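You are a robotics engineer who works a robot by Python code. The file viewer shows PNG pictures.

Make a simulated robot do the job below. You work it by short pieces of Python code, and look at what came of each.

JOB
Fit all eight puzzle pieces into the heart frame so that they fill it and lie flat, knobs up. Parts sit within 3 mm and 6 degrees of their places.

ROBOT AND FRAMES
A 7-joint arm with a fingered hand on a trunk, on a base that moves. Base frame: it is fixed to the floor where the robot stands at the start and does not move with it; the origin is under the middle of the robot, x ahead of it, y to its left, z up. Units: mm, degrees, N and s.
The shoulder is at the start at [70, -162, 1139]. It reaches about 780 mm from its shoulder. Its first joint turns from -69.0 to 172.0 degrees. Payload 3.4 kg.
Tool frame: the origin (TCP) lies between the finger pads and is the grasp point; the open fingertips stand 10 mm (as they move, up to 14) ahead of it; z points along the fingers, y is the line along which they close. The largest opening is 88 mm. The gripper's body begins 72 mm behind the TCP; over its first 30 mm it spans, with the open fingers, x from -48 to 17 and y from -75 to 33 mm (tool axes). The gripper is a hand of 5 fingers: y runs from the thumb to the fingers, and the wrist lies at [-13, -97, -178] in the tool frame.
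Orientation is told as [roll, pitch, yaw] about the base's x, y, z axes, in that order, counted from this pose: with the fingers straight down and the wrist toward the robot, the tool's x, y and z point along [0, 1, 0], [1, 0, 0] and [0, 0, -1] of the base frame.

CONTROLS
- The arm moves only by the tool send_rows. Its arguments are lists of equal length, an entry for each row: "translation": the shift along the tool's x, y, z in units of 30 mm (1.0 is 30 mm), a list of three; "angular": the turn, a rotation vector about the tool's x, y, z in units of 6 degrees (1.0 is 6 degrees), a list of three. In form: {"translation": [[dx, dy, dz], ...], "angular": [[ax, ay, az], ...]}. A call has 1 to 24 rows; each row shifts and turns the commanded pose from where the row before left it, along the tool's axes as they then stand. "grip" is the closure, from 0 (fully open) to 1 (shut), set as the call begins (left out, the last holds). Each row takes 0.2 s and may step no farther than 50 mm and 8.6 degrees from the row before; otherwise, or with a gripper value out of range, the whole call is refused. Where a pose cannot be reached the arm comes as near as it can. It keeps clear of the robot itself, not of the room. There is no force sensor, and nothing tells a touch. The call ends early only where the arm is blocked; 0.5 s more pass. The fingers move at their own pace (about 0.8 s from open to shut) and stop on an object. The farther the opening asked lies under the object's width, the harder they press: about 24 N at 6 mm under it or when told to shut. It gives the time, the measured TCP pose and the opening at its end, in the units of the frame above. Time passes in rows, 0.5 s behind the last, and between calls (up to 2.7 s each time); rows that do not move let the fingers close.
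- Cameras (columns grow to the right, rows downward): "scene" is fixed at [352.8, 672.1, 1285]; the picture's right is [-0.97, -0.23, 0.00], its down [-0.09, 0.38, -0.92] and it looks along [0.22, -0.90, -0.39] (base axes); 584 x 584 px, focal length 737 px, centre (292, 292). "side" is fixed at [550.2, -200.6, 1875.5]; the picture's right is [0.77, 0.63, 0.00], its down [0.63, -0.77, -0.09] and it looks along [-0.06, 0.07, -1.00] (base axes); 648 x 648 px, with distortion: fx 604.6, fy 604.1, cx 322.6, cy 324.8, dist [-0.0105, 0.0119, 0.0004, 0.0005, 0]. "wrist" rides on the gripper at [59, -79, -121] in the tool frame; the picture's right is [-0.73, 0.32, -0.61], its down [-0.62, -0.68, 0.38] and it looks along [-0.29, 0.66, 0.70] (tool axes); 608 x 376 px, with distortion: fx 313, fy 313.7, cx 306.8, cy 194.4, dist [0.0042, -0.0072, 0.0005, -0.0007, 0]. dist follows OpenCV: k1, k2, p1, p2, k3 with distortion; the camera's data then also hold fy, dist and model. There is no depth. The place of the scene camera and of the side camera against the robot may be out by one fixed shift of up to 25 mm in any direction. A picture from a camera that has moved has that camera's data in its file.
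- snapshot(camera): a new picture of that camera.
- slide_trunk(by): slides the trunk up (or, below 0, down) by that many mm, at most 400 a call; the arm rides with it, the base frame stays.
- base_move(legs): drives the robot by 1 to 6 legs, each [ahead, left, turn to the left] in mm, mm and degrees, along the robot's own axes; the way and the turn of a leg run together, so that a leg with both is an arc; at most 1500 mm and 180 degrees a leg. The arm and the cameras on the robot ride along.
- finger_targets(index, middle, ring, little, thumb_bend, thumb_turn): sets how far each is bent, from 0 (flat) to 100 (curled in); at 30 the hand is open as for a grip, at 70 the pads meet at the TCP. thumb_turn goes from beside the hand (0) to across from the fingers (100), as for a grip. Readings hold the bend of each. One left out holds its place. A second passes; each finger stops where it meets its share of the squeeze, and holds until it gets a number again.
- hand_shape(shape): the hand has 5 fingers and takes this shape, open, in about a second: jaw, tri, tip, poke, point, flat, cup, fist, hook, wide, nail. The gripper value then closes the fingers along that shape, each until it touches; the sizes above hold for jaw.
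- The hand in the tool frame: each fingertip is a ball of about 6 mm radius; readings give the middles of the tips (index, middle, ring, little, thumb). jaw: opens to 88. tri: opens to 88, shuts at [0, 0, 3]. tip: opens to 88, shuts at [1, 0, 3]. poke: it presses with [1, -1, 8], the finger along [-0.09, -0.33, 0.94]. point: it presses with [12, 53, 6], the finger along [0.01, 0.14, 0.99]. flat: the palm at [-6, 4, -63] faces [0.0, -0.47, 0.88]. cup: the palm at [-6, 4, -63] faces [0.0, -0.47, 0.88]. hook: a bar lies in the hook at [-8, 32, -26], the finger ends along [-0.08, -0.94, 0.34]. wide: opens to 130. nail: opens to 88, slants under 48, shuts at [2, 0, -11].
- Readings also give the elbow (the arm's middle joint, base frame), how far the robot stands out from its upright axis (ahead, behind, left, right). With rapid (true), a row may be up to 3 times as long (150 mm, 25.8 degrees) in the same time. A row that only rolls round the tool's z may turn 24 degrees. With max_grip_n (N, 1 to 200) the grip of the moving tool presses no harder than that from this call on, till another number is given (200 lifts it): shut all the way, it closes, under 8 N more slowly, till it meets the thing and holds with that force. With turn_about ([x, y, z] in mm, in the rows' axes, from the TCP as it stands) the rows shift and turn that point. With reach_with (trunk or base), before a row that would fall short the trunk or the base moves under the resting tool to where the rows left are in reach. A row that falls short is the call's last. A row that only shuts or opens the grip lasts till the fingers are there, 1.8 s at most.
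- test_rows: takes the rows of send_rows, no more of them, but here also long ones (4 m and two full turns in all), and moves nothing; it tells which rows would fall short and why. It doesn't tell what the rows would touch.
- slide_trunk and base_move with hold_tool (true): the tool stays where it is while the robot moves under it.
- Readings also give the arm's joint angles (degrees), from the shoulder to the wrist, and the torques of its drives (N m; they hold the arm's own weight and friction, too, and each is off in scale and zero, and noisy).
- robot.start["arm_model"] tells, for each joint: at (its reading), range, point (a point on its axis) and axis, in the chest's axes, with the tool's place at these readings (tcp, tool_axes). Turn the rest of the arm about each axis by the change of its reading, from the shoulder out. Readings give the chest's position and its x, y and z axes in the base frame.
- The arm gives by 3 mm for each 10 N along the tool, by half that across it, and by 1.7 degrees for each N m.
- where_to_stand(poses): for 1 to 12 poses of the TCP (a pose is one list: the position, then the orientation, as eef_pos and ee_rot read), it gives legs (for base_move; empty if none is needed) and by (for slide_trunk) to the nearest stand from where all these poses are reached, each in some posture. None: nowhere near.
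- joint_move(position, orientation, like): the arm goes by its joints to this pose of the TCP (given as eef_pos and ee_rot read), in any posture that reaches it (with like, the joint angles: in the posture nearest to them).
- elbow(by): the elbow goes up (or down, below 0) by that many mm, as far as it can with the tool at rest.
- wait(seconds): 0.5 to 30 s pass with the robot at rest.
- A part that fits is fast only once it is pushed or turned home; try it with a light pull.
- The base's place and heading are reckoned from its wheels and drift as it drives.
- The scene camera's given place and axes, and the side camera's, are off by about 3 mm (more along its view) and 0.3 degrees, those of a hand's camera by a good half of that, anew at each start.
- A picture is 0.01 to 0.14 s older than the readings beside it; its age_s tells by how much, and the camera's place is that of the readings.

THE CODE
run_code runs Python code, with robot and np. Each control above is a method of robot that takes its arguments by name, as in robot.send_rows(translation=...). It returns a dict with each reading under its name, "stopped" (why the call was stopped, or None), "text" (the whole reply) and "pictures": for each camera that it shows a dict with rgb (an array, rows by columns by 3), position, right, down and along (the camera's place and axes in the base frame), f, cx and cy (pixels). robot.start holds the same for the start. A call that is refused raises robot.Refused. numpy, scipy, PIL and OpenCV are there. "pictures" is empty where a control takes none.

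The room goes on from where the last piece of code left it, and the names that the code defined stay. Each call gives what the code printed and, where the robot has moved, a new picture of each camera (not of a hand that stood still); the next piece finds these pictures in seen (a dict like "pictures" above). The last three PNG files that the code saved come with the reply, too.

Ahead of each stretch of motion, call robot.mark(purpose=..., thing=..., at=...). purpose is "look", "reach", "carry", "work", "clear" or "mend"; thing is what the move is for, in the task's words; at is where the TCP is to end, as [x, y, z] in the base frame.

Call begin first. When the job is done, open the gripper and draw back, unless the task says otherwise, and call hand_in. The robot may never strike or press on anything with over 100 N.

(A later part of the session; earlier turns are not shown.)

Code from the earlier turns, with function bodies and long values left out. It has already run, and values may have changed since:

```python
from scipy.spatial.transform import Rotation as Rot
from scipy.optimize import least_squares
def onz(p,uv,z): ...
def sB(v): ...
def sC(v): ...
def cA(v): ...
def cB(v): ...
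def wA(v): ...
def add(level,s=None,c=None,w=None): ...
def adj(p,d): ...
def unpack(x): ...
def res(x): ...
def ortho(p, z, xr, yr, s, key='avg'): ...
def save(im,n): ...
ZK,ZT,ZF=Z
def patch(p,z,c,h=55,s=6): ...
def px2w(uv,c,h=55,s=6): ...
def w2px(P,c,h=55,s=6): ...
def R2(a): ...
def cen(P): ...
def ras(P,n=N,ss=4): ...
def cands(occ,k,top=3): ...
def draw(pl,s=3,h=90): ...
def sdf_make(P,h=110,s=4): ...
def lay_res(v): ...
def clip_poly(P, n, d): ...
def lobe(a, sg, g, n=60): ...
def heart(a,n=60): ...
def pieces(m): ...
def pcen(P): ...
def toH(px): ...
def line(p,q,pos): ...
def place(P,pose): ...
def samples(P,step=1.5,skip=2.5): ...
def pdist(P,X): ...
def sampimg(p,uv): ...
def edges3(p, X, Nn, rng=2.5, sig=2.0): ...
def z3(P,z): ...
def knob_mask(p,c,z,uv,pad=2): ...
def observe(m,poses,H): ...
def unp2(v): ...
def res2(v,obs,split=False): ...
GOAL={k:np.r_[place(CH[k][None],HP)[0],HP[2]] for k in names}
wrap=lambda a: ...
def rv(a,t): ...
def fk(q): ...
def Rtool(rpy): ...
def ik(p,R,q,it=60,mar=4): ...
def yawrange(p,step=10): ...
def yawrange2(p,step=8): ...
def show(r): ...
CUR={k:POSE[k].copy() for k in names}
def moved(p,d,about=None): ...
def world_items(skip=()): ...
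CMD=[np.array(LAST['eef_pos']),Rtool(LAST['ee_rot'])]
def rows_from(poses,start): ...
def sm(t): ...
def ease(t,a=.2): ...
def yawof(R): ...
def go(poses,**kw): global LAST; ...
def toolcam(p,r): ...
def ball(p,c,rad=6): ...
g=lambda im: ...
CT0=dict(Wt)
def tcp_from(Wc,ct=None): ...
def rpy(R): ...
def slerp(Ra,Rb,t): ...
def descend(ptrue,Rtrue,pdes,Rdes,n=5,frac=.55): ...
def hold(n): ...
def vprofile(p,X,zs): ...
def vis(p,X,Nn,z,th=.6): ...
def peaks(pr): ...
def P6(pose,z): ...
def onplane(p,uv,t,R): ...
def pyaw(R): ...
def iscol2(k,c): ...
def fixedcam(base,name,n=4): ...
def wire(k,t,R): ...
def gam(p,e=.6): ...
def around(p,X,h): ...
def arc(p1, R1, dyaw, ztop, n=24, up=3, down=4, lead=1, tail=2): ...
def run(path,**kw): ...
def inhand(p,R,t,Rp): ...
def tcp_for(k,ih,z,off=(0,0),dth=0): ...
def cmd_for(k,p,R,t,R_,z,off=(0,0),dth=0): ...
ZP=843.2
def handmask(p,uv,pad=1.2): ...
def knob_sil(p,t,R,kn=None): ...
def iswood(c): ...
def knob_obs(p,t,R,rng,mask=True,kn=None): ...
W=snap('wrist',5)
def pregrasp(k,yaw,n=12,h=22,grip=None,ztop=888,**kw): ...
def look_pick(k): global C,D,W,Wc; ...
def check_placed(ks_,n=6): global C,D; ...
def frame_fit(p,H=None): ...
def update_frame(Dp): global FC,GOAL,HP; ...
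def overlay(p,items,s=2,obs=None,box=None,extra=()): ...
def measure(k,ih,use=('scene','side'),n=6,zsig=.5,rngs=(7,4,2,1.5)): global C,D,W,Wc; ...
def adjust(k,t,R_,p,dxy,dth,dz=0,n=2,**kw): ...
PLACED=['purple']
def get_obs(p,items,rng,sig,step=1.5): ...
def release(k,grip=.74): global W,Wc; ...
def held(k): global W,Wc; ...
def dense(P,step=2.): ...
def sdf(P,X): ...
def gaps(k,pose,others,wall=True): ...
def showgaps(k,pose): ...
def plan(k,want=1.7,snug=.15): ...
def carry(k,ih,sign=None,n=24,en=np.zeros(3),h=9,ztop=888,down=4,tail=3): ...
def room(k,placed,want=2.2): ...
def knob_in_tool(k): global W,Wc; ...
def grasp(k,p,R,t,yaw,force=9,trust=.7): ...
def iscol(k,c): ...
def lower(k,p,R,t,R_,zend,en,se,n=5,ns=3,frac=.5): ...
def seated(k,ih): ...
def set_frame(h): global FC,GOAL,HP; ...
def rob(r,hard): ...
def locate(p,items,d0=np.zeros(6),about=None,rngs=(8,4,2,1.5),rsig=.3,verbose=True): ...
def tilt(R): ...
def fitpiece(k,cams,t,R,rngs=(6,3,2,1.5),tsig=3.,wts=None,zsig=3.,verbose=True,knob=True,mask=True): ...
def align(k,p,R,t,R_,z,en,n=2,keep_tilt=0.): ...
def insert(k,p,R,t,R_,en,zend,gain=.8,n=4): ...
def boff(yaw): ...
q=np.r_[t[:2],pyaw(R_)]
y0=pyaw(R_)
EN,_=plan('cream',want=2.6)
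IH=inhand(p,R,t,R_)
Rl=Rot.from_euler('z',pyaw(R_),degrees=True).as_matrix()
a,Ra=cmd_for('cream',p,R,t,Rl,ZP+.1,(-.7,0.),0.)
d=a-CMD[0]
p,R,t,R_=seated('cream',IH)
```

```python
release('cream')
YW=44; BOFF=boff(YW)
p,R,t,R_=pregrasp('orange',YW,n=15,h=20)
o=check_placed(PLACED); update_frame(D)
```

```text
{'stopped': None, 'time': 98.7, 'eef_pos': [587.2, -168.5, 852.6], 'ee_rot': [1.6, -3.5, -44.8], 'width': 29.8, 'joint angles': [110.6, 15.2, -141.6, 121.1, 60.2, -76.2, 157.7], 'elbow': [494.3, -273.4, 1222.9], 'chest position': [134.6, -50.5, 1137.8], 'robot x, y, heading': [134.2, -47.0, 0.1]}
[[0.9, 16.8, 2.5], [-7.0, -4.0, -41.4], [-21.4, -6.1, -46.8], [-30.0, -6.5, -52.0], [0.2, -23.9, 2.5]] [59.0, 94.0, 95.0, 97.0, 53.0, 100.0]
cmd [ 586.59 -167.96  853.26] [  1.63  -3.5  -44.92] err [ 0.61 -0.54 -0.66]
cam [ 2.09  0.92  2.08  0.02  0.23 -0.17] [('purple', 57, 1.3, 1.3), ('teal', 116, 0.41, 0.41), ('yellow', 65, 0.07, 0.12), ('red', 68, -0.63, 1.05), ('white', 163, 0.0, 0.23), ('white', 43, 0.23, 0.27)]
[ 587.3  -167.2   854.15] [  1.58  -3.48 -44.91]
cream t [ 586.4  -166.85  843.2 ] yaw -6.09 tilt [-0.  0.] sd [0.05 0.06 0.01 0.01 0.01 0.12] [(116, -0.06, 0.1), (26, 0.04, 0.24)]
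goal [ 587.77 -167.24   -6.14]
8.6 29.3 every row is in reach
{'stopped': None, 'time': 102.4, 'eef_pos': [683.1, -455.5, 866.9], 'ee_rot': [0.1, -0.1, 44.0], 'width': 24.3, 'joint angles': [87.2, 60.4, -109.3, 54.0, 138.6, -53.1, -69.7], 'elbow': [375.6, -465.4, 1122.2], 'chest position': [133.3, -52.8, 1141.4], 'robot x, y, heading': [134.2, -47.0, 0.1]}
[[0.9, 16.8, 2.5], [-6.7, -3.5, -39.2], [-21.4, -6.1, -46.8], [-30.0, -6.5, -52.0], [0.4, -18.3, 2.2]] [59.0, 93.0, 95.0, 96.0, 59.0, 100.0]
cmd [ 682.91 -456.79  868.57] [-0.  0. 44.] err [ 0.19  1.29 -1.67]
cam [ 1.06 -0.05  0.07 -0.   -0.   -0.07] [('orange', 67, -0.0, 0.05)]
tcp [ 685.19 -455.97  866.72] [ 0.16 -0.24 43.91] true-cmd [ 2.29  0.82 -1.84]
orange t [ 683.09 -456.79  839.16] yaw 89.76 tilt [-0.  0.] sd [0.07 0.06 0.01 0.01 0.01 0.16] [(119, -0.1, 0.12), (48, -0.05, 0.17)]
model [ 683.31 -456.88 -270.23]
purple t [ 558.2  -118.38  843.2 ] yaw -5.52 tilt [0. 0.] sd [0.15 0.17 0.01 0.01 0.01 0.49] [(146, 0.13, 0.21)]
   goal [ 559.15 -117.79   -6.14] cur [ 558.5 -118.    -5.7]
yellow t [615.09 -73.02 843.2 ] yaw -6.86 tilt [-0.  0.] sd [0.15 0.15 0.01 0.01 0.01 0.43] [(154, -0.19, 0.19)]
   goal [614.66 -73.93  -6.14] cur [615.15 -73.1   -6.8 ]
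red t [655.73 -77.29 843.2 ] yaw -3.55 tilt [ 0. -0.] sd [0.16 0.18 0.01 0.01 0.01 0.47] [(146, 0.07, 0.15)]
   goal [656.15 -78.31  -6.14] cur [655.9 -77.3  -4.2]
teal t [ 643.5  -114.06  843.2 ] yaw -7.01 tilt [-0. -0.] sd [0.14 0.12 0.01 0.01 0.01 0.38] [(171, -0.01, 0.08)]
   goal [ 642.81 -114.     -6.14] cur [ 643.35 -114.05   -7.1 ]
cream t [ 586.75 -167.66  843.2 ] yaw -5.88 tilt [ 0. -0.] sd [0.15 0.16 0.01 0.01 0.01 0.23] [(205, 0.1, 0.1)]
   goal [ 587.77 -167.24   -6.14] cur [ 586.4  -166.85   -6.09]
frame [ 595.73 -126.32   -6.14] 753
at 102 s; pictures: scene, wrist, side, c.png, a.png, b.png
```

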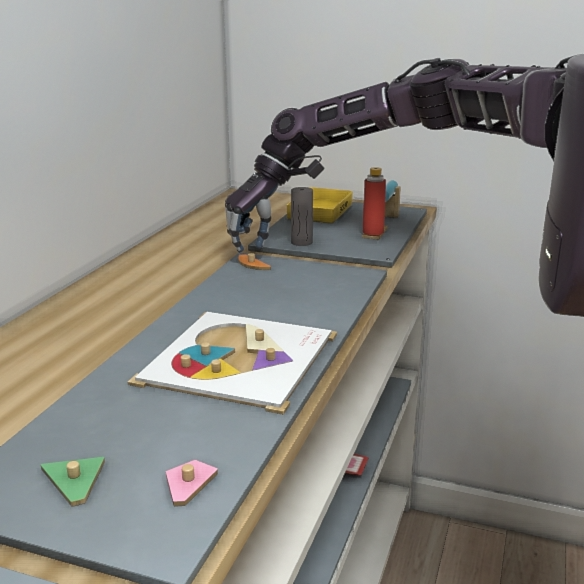

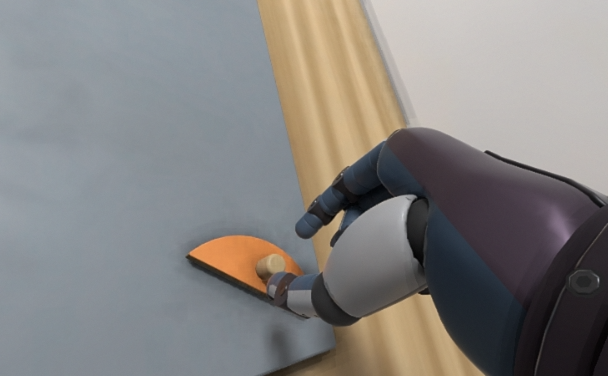

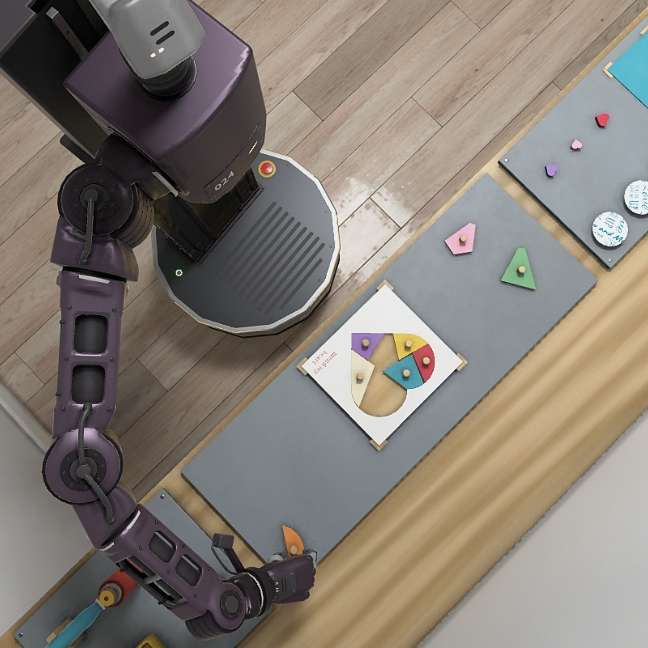

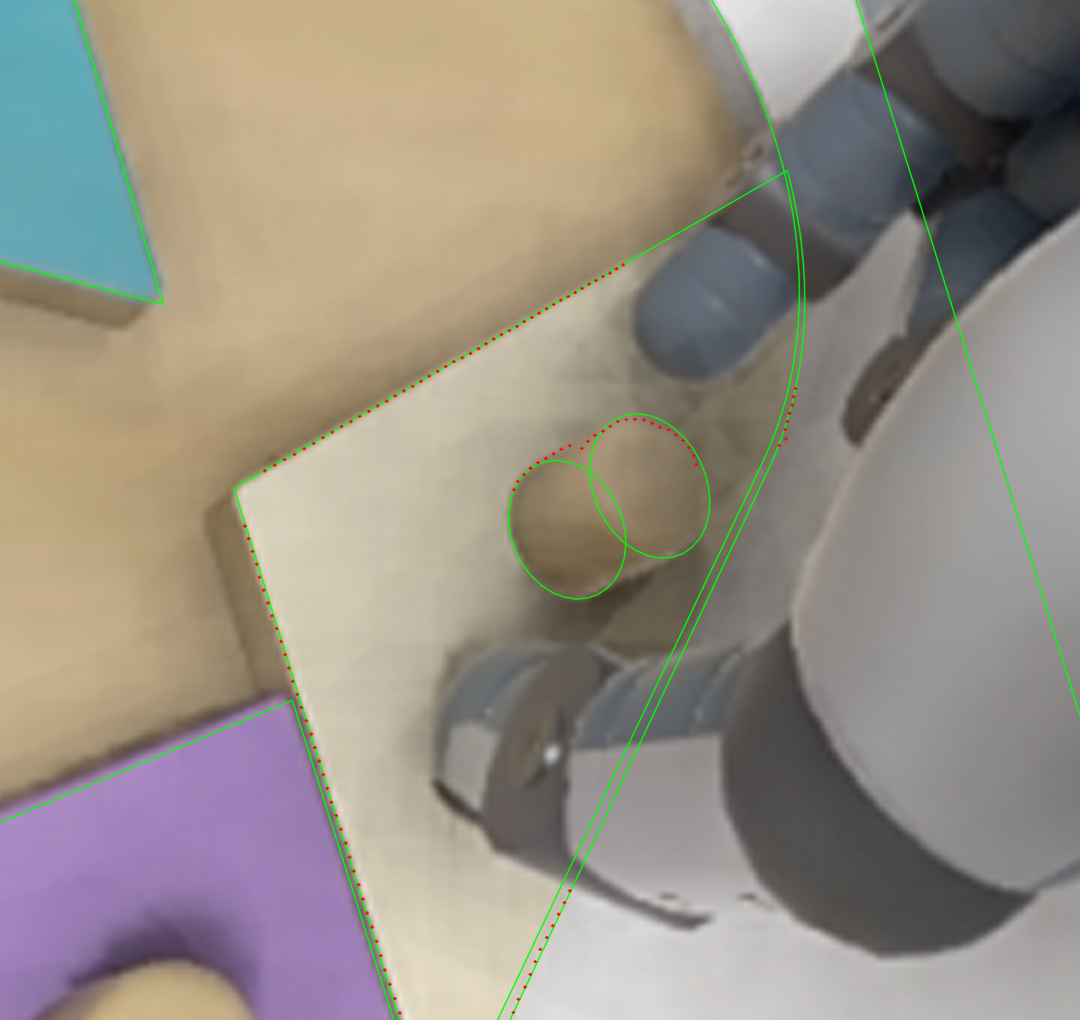

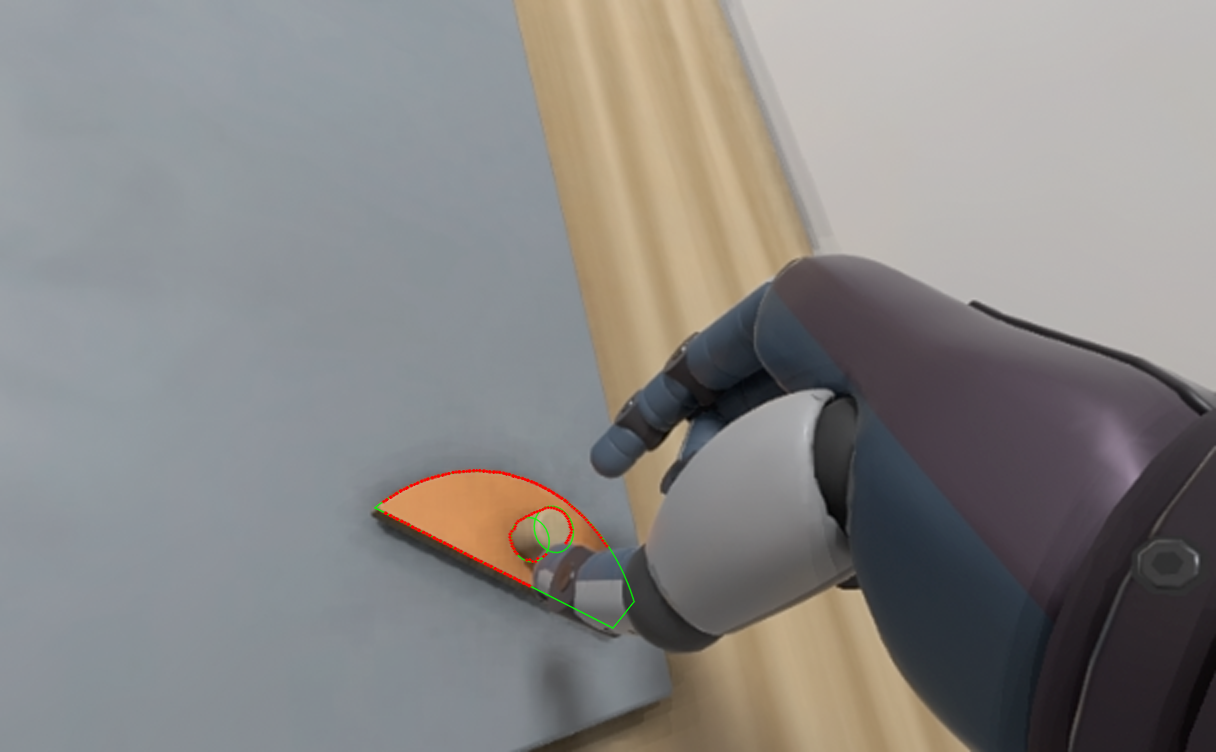

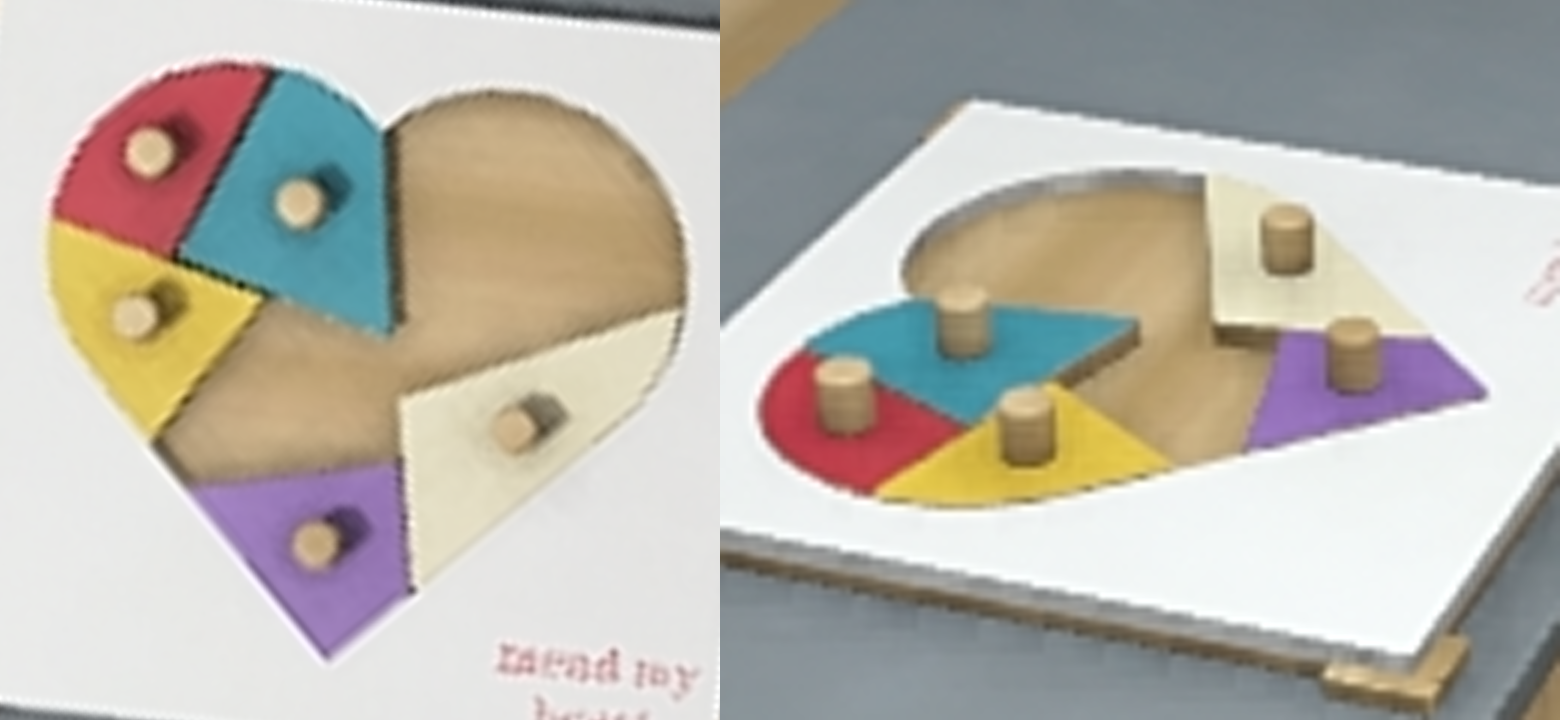

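```python
CUR['cream']=np.array([586.65,-167.45,-5.95])
def locate(p,items,d0=None,about=None,rngs=(8,4,2,1.5),rsig=.3,verbose=True):
    sampimg(p,np.zeros((1,2))); yw=yawof(CMD[1]); d0=np.array([1.9,1.7*np.cos(np.radians(yw+50))-.3,1.6,0,0,0]); d=d0.copy()
    for rng in rngs:
        obs=get_obs(moved(p,d,about),items,rng,rng*.8)
        f=lambda d:[pdist(P,onz(moved(p,d,about),uv,z)[:,:2])*sc for k,P,z,uv,sc in obs]
        s_=least_squares(lambda d:np.r_[rob(np.concatenate(f(d))/.7,rng<4),d[3:5]/rsig,d[5]/.4,(d[:3]-d0[:3])/[.9,1.,.6]],d); d=s_.x
    if verbose: print('cam',d,[(o[0],len(r),round(float(np.median(r)),2),round(float(np.median(np.abs(r))),2)) for o,r in zip(obs,f(d))])
    return d,moved(p,d,about),obs
p,R,t,R_=look_pick('orange')
KOFF=np.array([-.1,.3,0]); GZ=10.1
p,R,t,R_=grasp('orange',p,R,t,YW)
EN,SE=plan('orange',want=1.9)
```

```text
cam [ 0.71 -0.32  1.04 -0.01  0.01 -0.18] [('orange', 67, 0.06, 0.09)]
tcp [ 684.85 -456.24  867.69] [ 0.17 -0.22 43.79] true-cmd [ 1.94  0.55 -0.87]
orange t [ 683.24 -456.84  839.17] yaw 89.82 tilt [0. 0.] sd [0.07 0.06 0.01 0.01 0.01 0.16] [(119, 0.02, 0.1), (49, -0.08, 0.16)]
model [ 683.31 -456.88 -270.23]
0.2 6.7 every row is in reach
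{'stopped': None, 'time': 103.9, 'eef_pos': [680.9, -459.1, 847.8], 'ee_rot': [0.0, 0.1, 44.5], 'width': 24.3, 'joint angles': [83.7, 59.5, -107.8, 52.0, 139.7, -52.4, -72.5], 'elbow': [381.8, -462.9, 1111.8], 'chest position': [133.4, -52.8, 1141.4], 'robot x, y, heading': [134.2, -47.0, 0.1]}
[[0.9, 16.8, 2.5], [-6.7, -3.5, -39.2], [-21.4, -6.1, -46.8], [-30.0, -6.5, -52.0], [0.4, -18.3, 2.2]] [59.0, 93.0, 95.0, 96.0, 59.0, 100.0]
cmd [ 681.48 -457.34  849.61] [-0.17  0.22 44.21] err [-0.58 -1.76 -1.81]
knob in tool [0.65 1.06 2.78] tcp [ 682.96 -458.06  849.45] [-0.03  0.   44.17] true-cmd [ 1.48 -0.72 -0.16]
{'stopped': None, 'time': 104.4, 'eef_pos': [681.0, -455.8, 849.0], 'ee_rot': [0.0, 0.1, 44.3], 'width': 24.3, 'joint angles': [83.9, 59.9, -108.0, 53.0, 139.3, -51.8, -71.9], 'elbow': [379.0, -464.6, 1111.1], 'chest position': [133.3, -52.8, 1141.4], 'robot x, y, heading': [134.2, -47.0, 0.1]}
[[0.9, 16.8, 2.5], [-6.7, -3.5, -39.2], [-21.4, -6.1, -46.8], [-30.0, -6.5, -52.0], [0.4, -18.3, 2.2]] [59.0, 93.0, 95.0, 96.0, 59.0, 100.0]
cmd [ 681.5  -456.37  849.44] [-0.17  0.22 44.21] err [-0.5   0.57 -0.44]
knob in tool [-1.13 -0.07  2.4 ] tcp [ 682.52 -455.99  849.06] [-0.05  0.01 44.2 ] true-cmd [ 1.02  0.38 -0.38]
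{'stopped': None, 'time': 104.7, 'eef_pos': [682.3, -457.1, 848.7], 'ee_rot': [0.0, 0.1, 44.3], 'width': 24.3, 'joint angles': [83.8, 59.6, -107.8, 52.2, 139.5, -52.2, -72.3], 'elbow': [378.1, -466.7, 1111.6], 'chest position': [133.4, -52.8, 1141.4], 'robot x, y, heading': [134.2, -47.0, 0.1]}
[[0.9, 16.8, 2.5], [-6.7, -3.5, -39.2], [-21.4, -6.1, -46.8], [-30.0, -6.5, -52.0], [0.4, -18.3, 2.2]] [59.0, 93.0, 95.0, 96.0, 59.0, 100.0]
cmd [ 681.91 -457.27  849.63] [-0.17  0.22 44.21] err [ 0.39  0.17 -0.93]
knob in tool [0.26 0.43 2.67] tcp [ 683.14 -457.3   849.33] [-0.01  0.07 44.24] true-cmd [ 1.23 -0.03 -0.3 ]
{'stopped': None, 'time': 106.9, 'eef_pos': [682.3, -456.9, 848.7], 'ee_rot': [0.0, 0.1, 44.3], 'width': 8.1, 'joint angles': [83.8, 59.6, -107.8, 52.2, 139.5, -52.2, -72.3], 'elbow': [378.1, -466.7, 1111.6], 'chest position': [133.3, -52.8, 1141.4], 'robot x, y, heading': [134.2, -47.0, 0.1]}
[[0.7, 9.6, 3.3], [-6.8, -2.9, -48.3], [-19.7, -6.4, -53.0], [-30.1, -7.1, -58.2], [0.1, -9.7, 2.0]] [67.0, 99.0, 100.0, 100.0, 66.0, 100.0]
cmd [ 681.91 -457.27  849.63] [-0.17  0.22 44.21] err [ 0.39  0.37 -0.93]
Traceback (most recent call last):
  File "code38", line 19, in grasp
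    return held(k)
  File "code33", line 18, in held
    W=snap('wrist',6); d,Wc,obs=locate(W,world_items([k]),about=np.array(LAST['eef_pos']),rngs=(10,5,3,2),rsig=.1); p,R=tcp_from(Wc); print('closed',p,rpy(R))
                                ~~~~~~^^^^^^^^^^^^^^^^^^^^^^^^^^^^^^^^^^^^^^^^^^^^^^^^^^^^^^^^^^^^^^^^^^^^^^^^^^^^
  File "code55", line 8, in locate
    s_=least_squares(lambda d:np.r_[rob(np.concatenate(f(d))/.7,rng<4),d[3:5]/rsig,d[5]/.4,(d[:3]-d0[:3])/[.9,1.,.6]],d); d=s_.x
  File "code55", line 8, in <lambda>
    s_=least_squares(lambda d:np.r_[rob(np.concatenate(f(d))/.7,rng<4),d[3:5]/rsig,d[5]/.4,(d[:3]-d0[:3])/[.9,1.,.6]],d); d=s_.x
                                        ~~~~~~~~~~~~~~^^^^^^
ValueError: need at least one array to concatenate
at 107 s; pictures: scene, wrist, side, a.png
```

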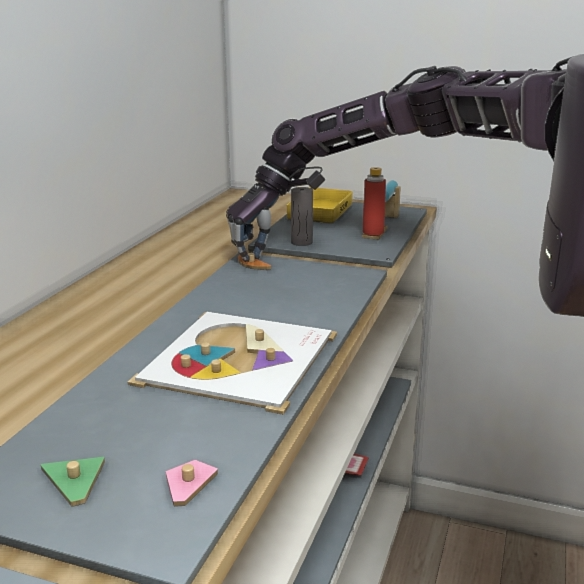

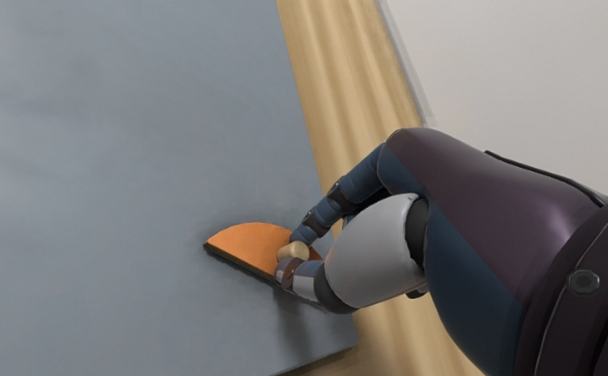

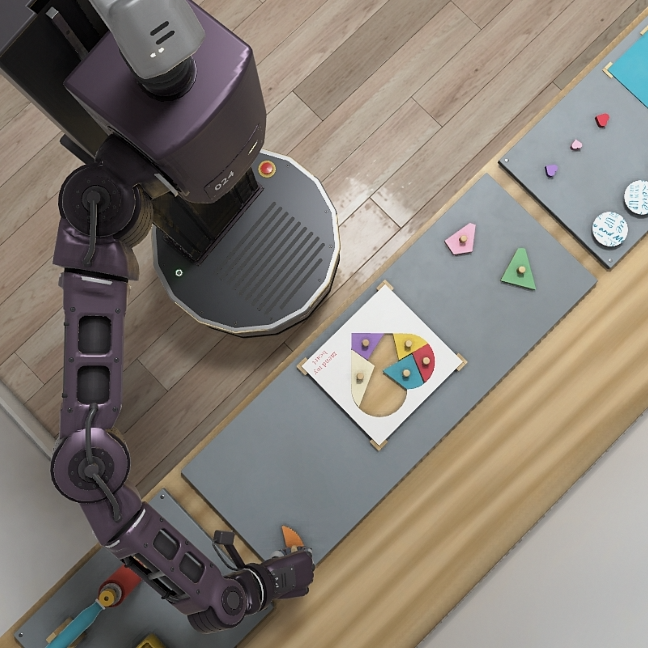

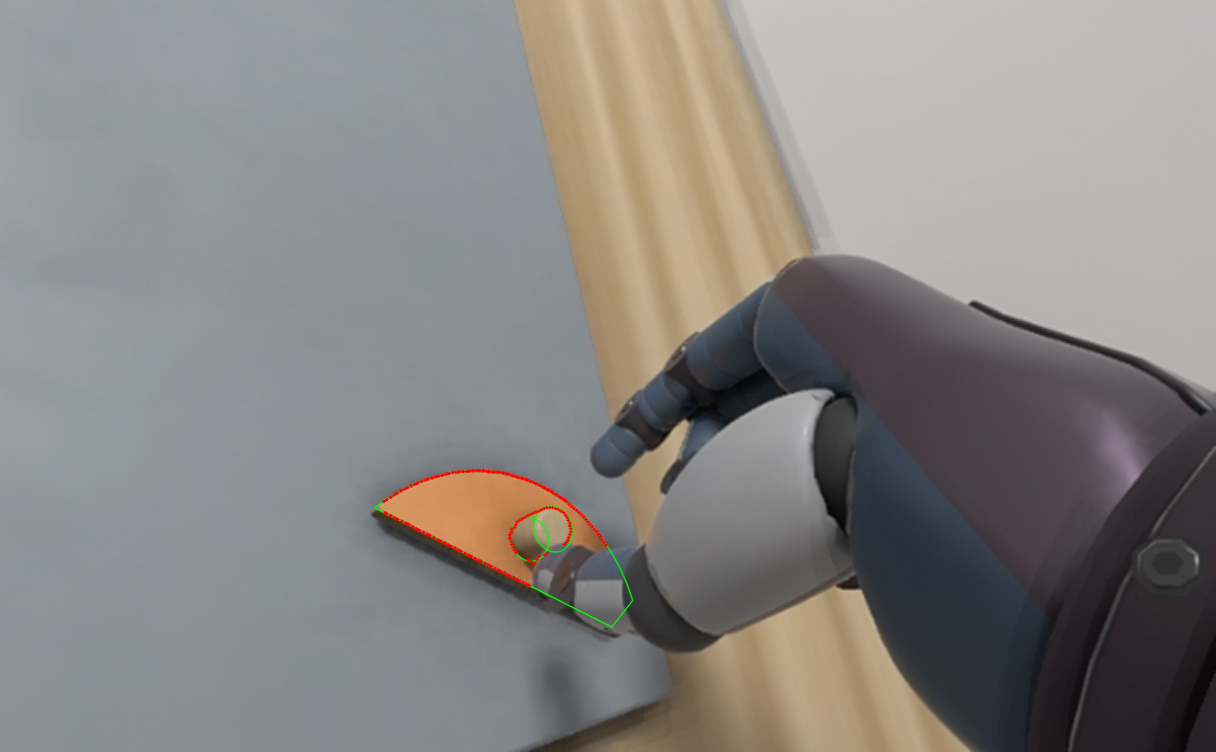

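```python
def cam_at(W,p,R):
    q=dict(W); q['position']=p+R@CT0['position']
    for k_ in('right','down','along'): q[k_]=R@CT0[k_]
    return q
p=np.array([683.14,-457.3,849.33]); R=Rtool([0,.07,44.24]); Wc=cam_at(W,p,R); sampimg(Wc,np.zeros((1,2)))
t,R_,ob=fitpiece('orange',[Wc],*P6(CUR['orange'],ZT+.2),tsig=1.5,zsig=.3,rngs=(9,5,3,2,1.5)); print('in hand',inhand(p,R,t,R_)[0])
save(overlay(gam(Wc,.7),[],6,[(0,0,0,ob[0][0])],(190,175,370,345),wire('orange',t,R_)[:3]),'a.png')
EN,SE=plan('orange',want=1.9)
```

```text
orange t [ 683.51 -456.89  839.43] yaw 91.55 tilt [-0.59  1.12] sd [0.2  0.09 0.26 0.48 0.59 0.32] [(89, 0.02, 0.07), (30, 0.08, 0.08)]
in hand [0.03 0.57 9.9 ]
entry [-1.28  2.47  2.42] {'wall': 1.82, 'teal': 9.93, 'cream': 1.82}
seat [ 0.02 -0.38 -0.48] {'wall': 0.24, 'teal': 14.83, 'cream': 1.79} {'green': 1.09}
at 107 s; pictures: a.png
```

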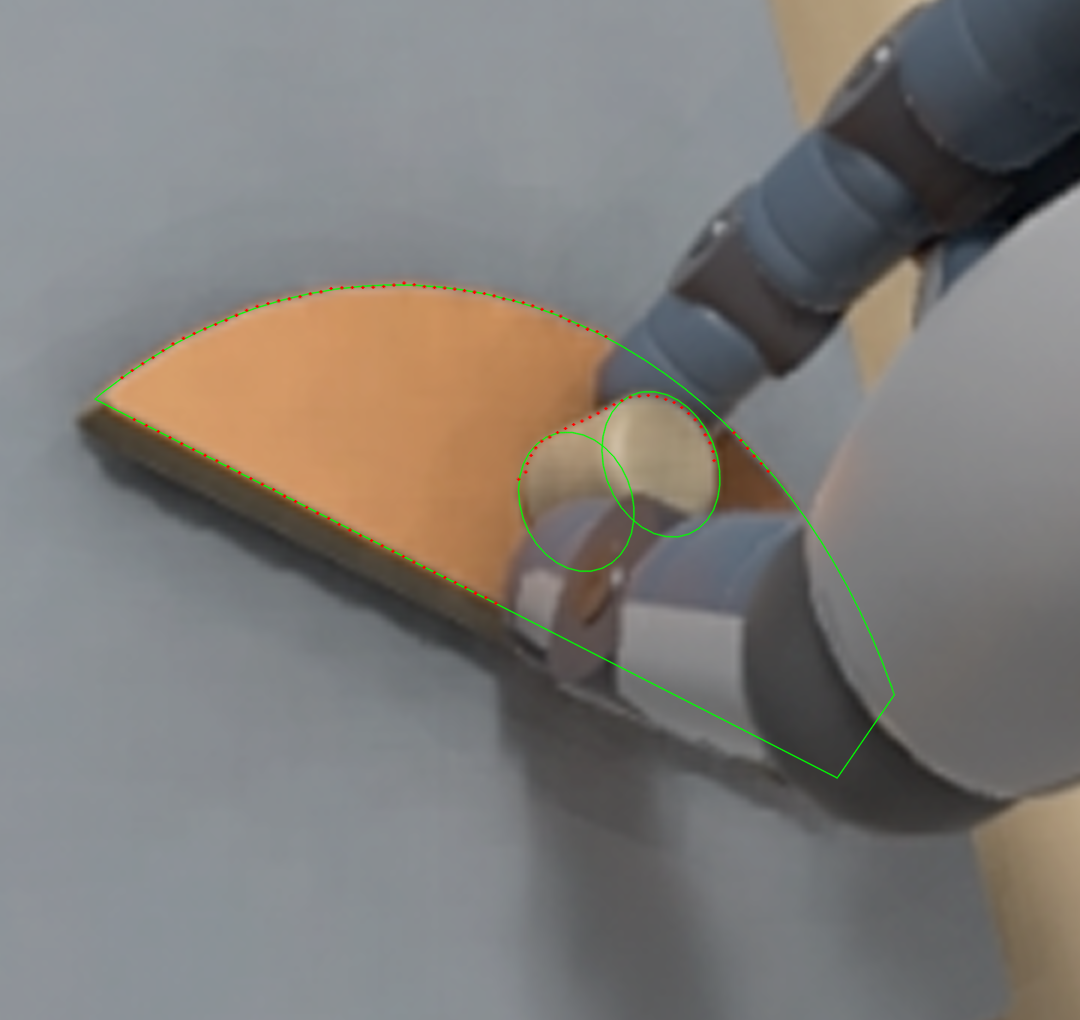

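```python
IH=inhand(p,R,t,Rot.from_euler('z',pyaw(R_),degrees=True).as_matrix()); carry('orange',IH,-1,en=EN,n=18,tail=3,h=10)
p,R,t,R_=measure('orange',IH); q=np.r_[t[:2],pyaw(R_)]; print('want',GOAL['orange']+EN,showgaps('orange',q))
```

```text
[ 646.36 -180.59  863.1 ] [  0.     0.07 -51.03] -95.23783799019421
8.5 24.8 every row is in reach
{'stopped': None, 'time': 110.8, 'eef_pos': [644.5, -181.4, 861.4], 'ee_rot': [0.0, 0.1, -50.5], 'width': 7.4, 'joint angles': [106.7, 20.8, -134.2, 104.7, 67.8, -75.7, 139.9], 'elbow': [490.6, -305.4, 1206.0], 'chest position': [133.8, -52.4, 1138.3], 'robot x, y, heading': [134.2, -47.0, 0.1]}
[[0.7, 9.6, 3.3], [-7.0, -1.2, -49.2], [-20.7, -4.5, -54.8], [-30.9, -5.0, -58.8], [1.6, -9.1, 1.8]] [67.0, 100.0, 100.0, 100.0, 67.0, 100.0]
cmd [ 645.96 -181.89  862.2 ] [  0.     0.07 -51.03] err [-1.46  0.49 -0.8 ]
cam [ 2.16  1.29  2.39  0.01 -0.09  0.05] [('teal', 76, 0.44, 0.46), ('red', 41, -0.19, 0.62), ('cream', 50, -0.02, 0.2), ('white', 130, -0.01, 0.14), ('white', 5, 0.77, 0.77)]
tcp [ 645.97 -181.57  862.28] [  0.07   0.03 -50.55] true-cmd [0.   0.31 0.09]
predicted [ 646.36 -181.98  852.39] -3.24
orange t [ 647.17 -181.12  852.14] yaw -7.50 tilt [ 1.78 -0.95] sd [0.1  0.28 0.38 0.64 0.51 0.39] [(77, 0.02, 0.23), (34, 0.12, 0.14)]
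orange t [ 647.27 -181.7   851.42] yaw -7.99 tilt [ 0.54 -0.21] sd [0.1  0.19 0.23 0.48 0.42 0.34] [(75, 0.02, 0.29), (133, -0.09, 0.15), (28, 0.18, 0.18), (34, 0.04, 0.13)]
goal [ 648.02 -183.47   -6.14] in hand [ 0.91  0.93 10.87]
want [ 646.74 -181.     -3.72] {'wall': -0.31, 'teal': 13.5, 'cream': 1.34}
at 111 s; pictures: scene, wrist, side, a.png, b.png
```

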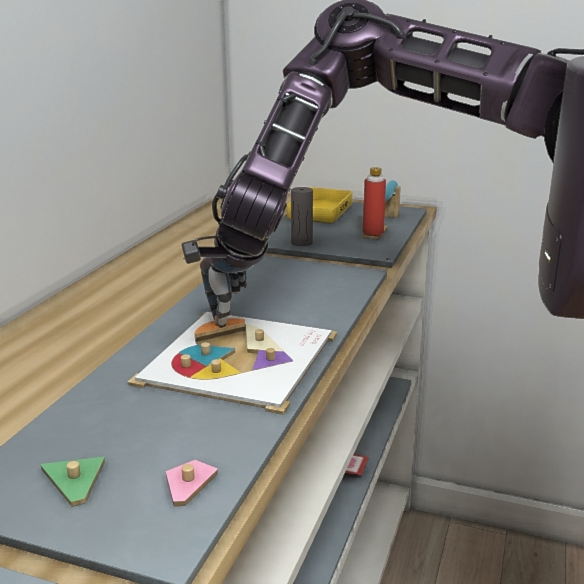

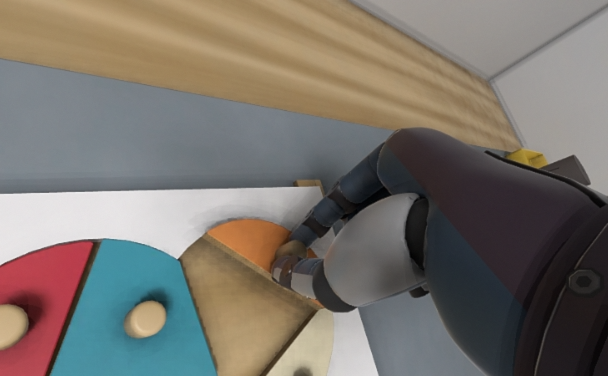

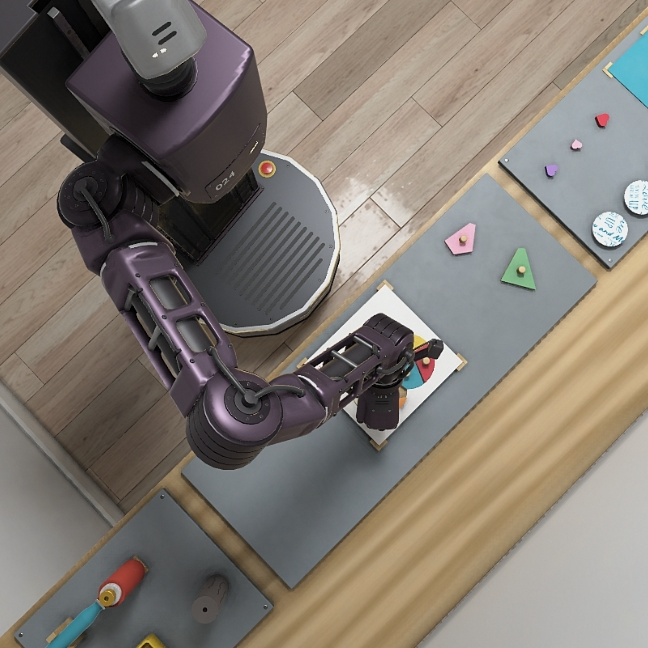

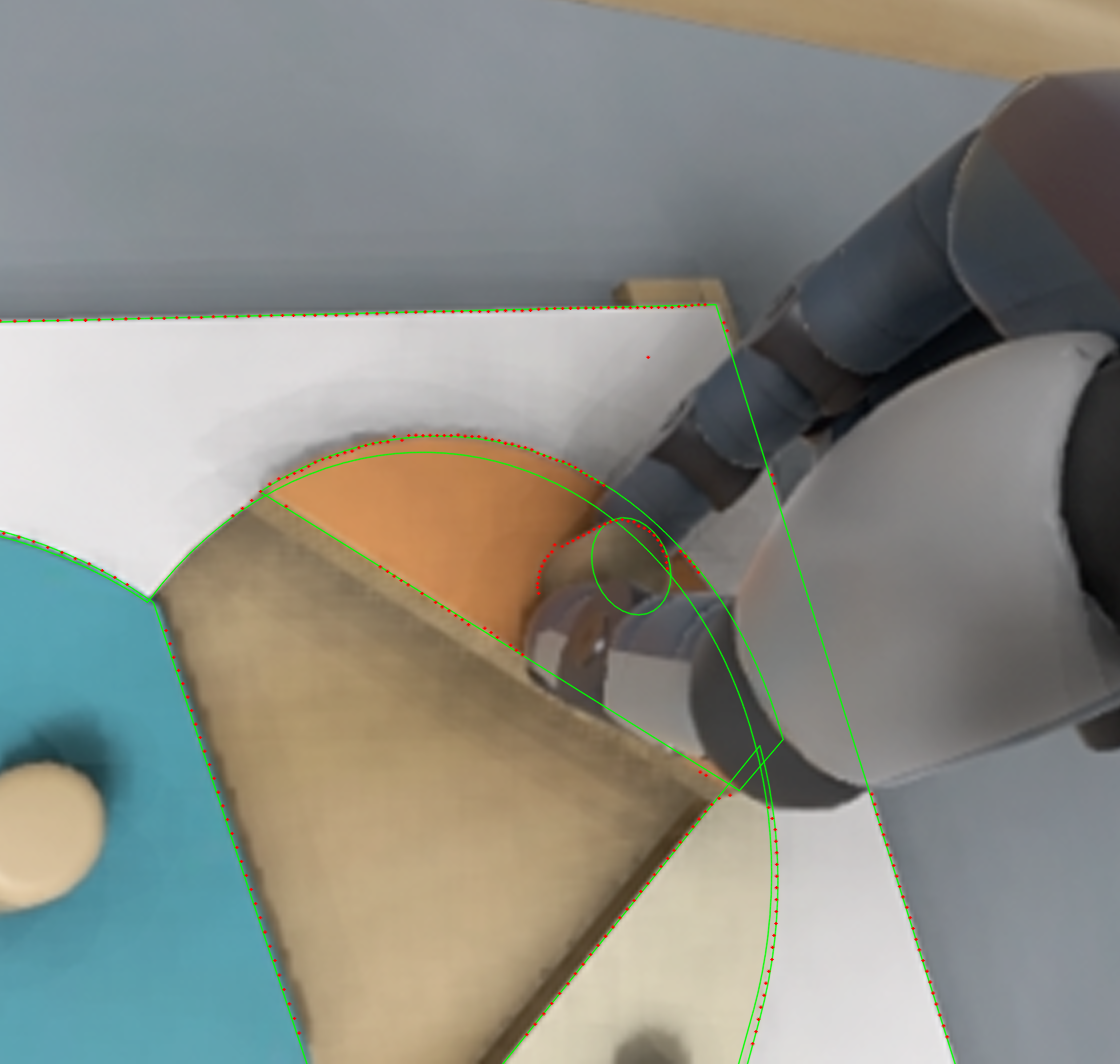

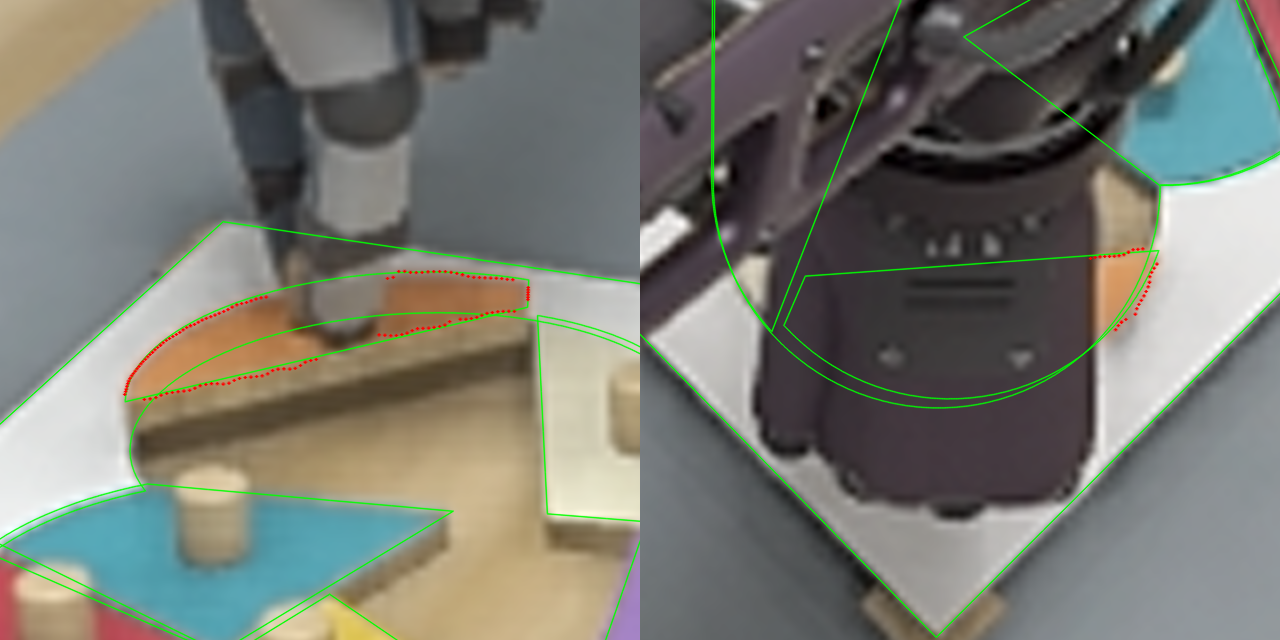

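```python
EN,_=plan('orange',want=2.4)
IH=inhand(p,R,t,R_); Rl=Rot.from_euler('z',pyaw(R_),degrees=True).as_matrix()
run(lower('orange',p,R,t+[0,0,.3],Rl,ZP,EN,np.array([.1,-.3,0.]),n=5,ns=3,frac=.45))
p,R,t,R_=seated('orange',IH)
```

```text
entry [-1.47  3.83  4.54] {'wall': 2.28, 'teal': 7.43, 'cream': 2.31}
seat [ 0.02 -0.38 -0.48] {'wall': 0.24, 'teal': 14.83, 'cream': 1.79} {'green': 1.09}
3.5 3.0 every row is in reach
{'stopped': None, 'time': 112.9, 'eef_pos': [646.2, -183.3, 853.3], 'ee_rot': [-0.2, 0.2, -49.2], 'width': 8.0, 'joint angles': [105.3, 21.1, -134.0, 104.1, 66.1, -75.2, 138.9], 'elbow': [492.7, -304.8, 1198.1], 'chest position': [133.7, -52.3, 1138.3], 'robot x, y, heading': [134.2, -47.0, 0.1]}
[[0.7, 9.6, 3.3], [-7.0, -1.2, -49.2], [-20.8, -2.8, -54.6], [-30.9, -5.0, -58.8], [1.6, -9.1, 1.8]] [67.0, 100.0, 100.0, 100.0, 66.0, 100.0]
cmd [ 646.81 -184.    853.68] [  0.     0.07 -49.18] err [-0.61  0.7  -0.38]
cam [ 1.77  1.59  2.32  0.02 -0.13 -0.09] [('teal', 76, 0.4, 0.41), ('red', 41, -0.28, 0.69), ('cream', 45, 0.01, 0.15), ('white', 126, -0.13, 0.18), ('white', 34, 0.4, 0.4)]
tcp [ 647.29 -182.15  854.21] [ -0.23   0.05 -49.3 ] true-cmd [0.48 1.85 0.53]
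predicted [ 648.55 -182.28  843.34] -6.74
orange t [ 648.42 -181.32  844.57] yaw -4.50 tilt [-0.3  -1.86] sd [0.11 0.26 0.38 0.68 0.53 0.36] [(88, 0.13, 0.15), (33, -0.06, 0.43)]
orange t [ 648.61 -181.89  843.56] yaw -4.67 tilt [-0.97 -1.89] sd [0.11 0.22 0.33 0.56 0.49 0.31] [(92, 0.16, 0.19), (74, -0.25, 0.25), (28, 0.21, 0.21), (32, -0.16, 0.65)]
goal [ 648.02 -183.47   -6.14] in hand [ 1.21  0.68 10.65]
orange t [ 649.07 -181.99  843.2 ] yaw -3.99 tilt [-0. -0.] sd [0.1  0.09 0.01 0.01 0.01 0.21] [(88, 0.22, 0.24), (73, -0.18, 0.22), (28, 0.18, 0.18), (21, -0.29, 0.86)]
flat - goal [1.05 1.48 2.15] {'wall': 0.0, 'teal': 12.1, 'cream': 3.71}
at 113 s; pictures: scene, wrist, side, a.png, b.png
```

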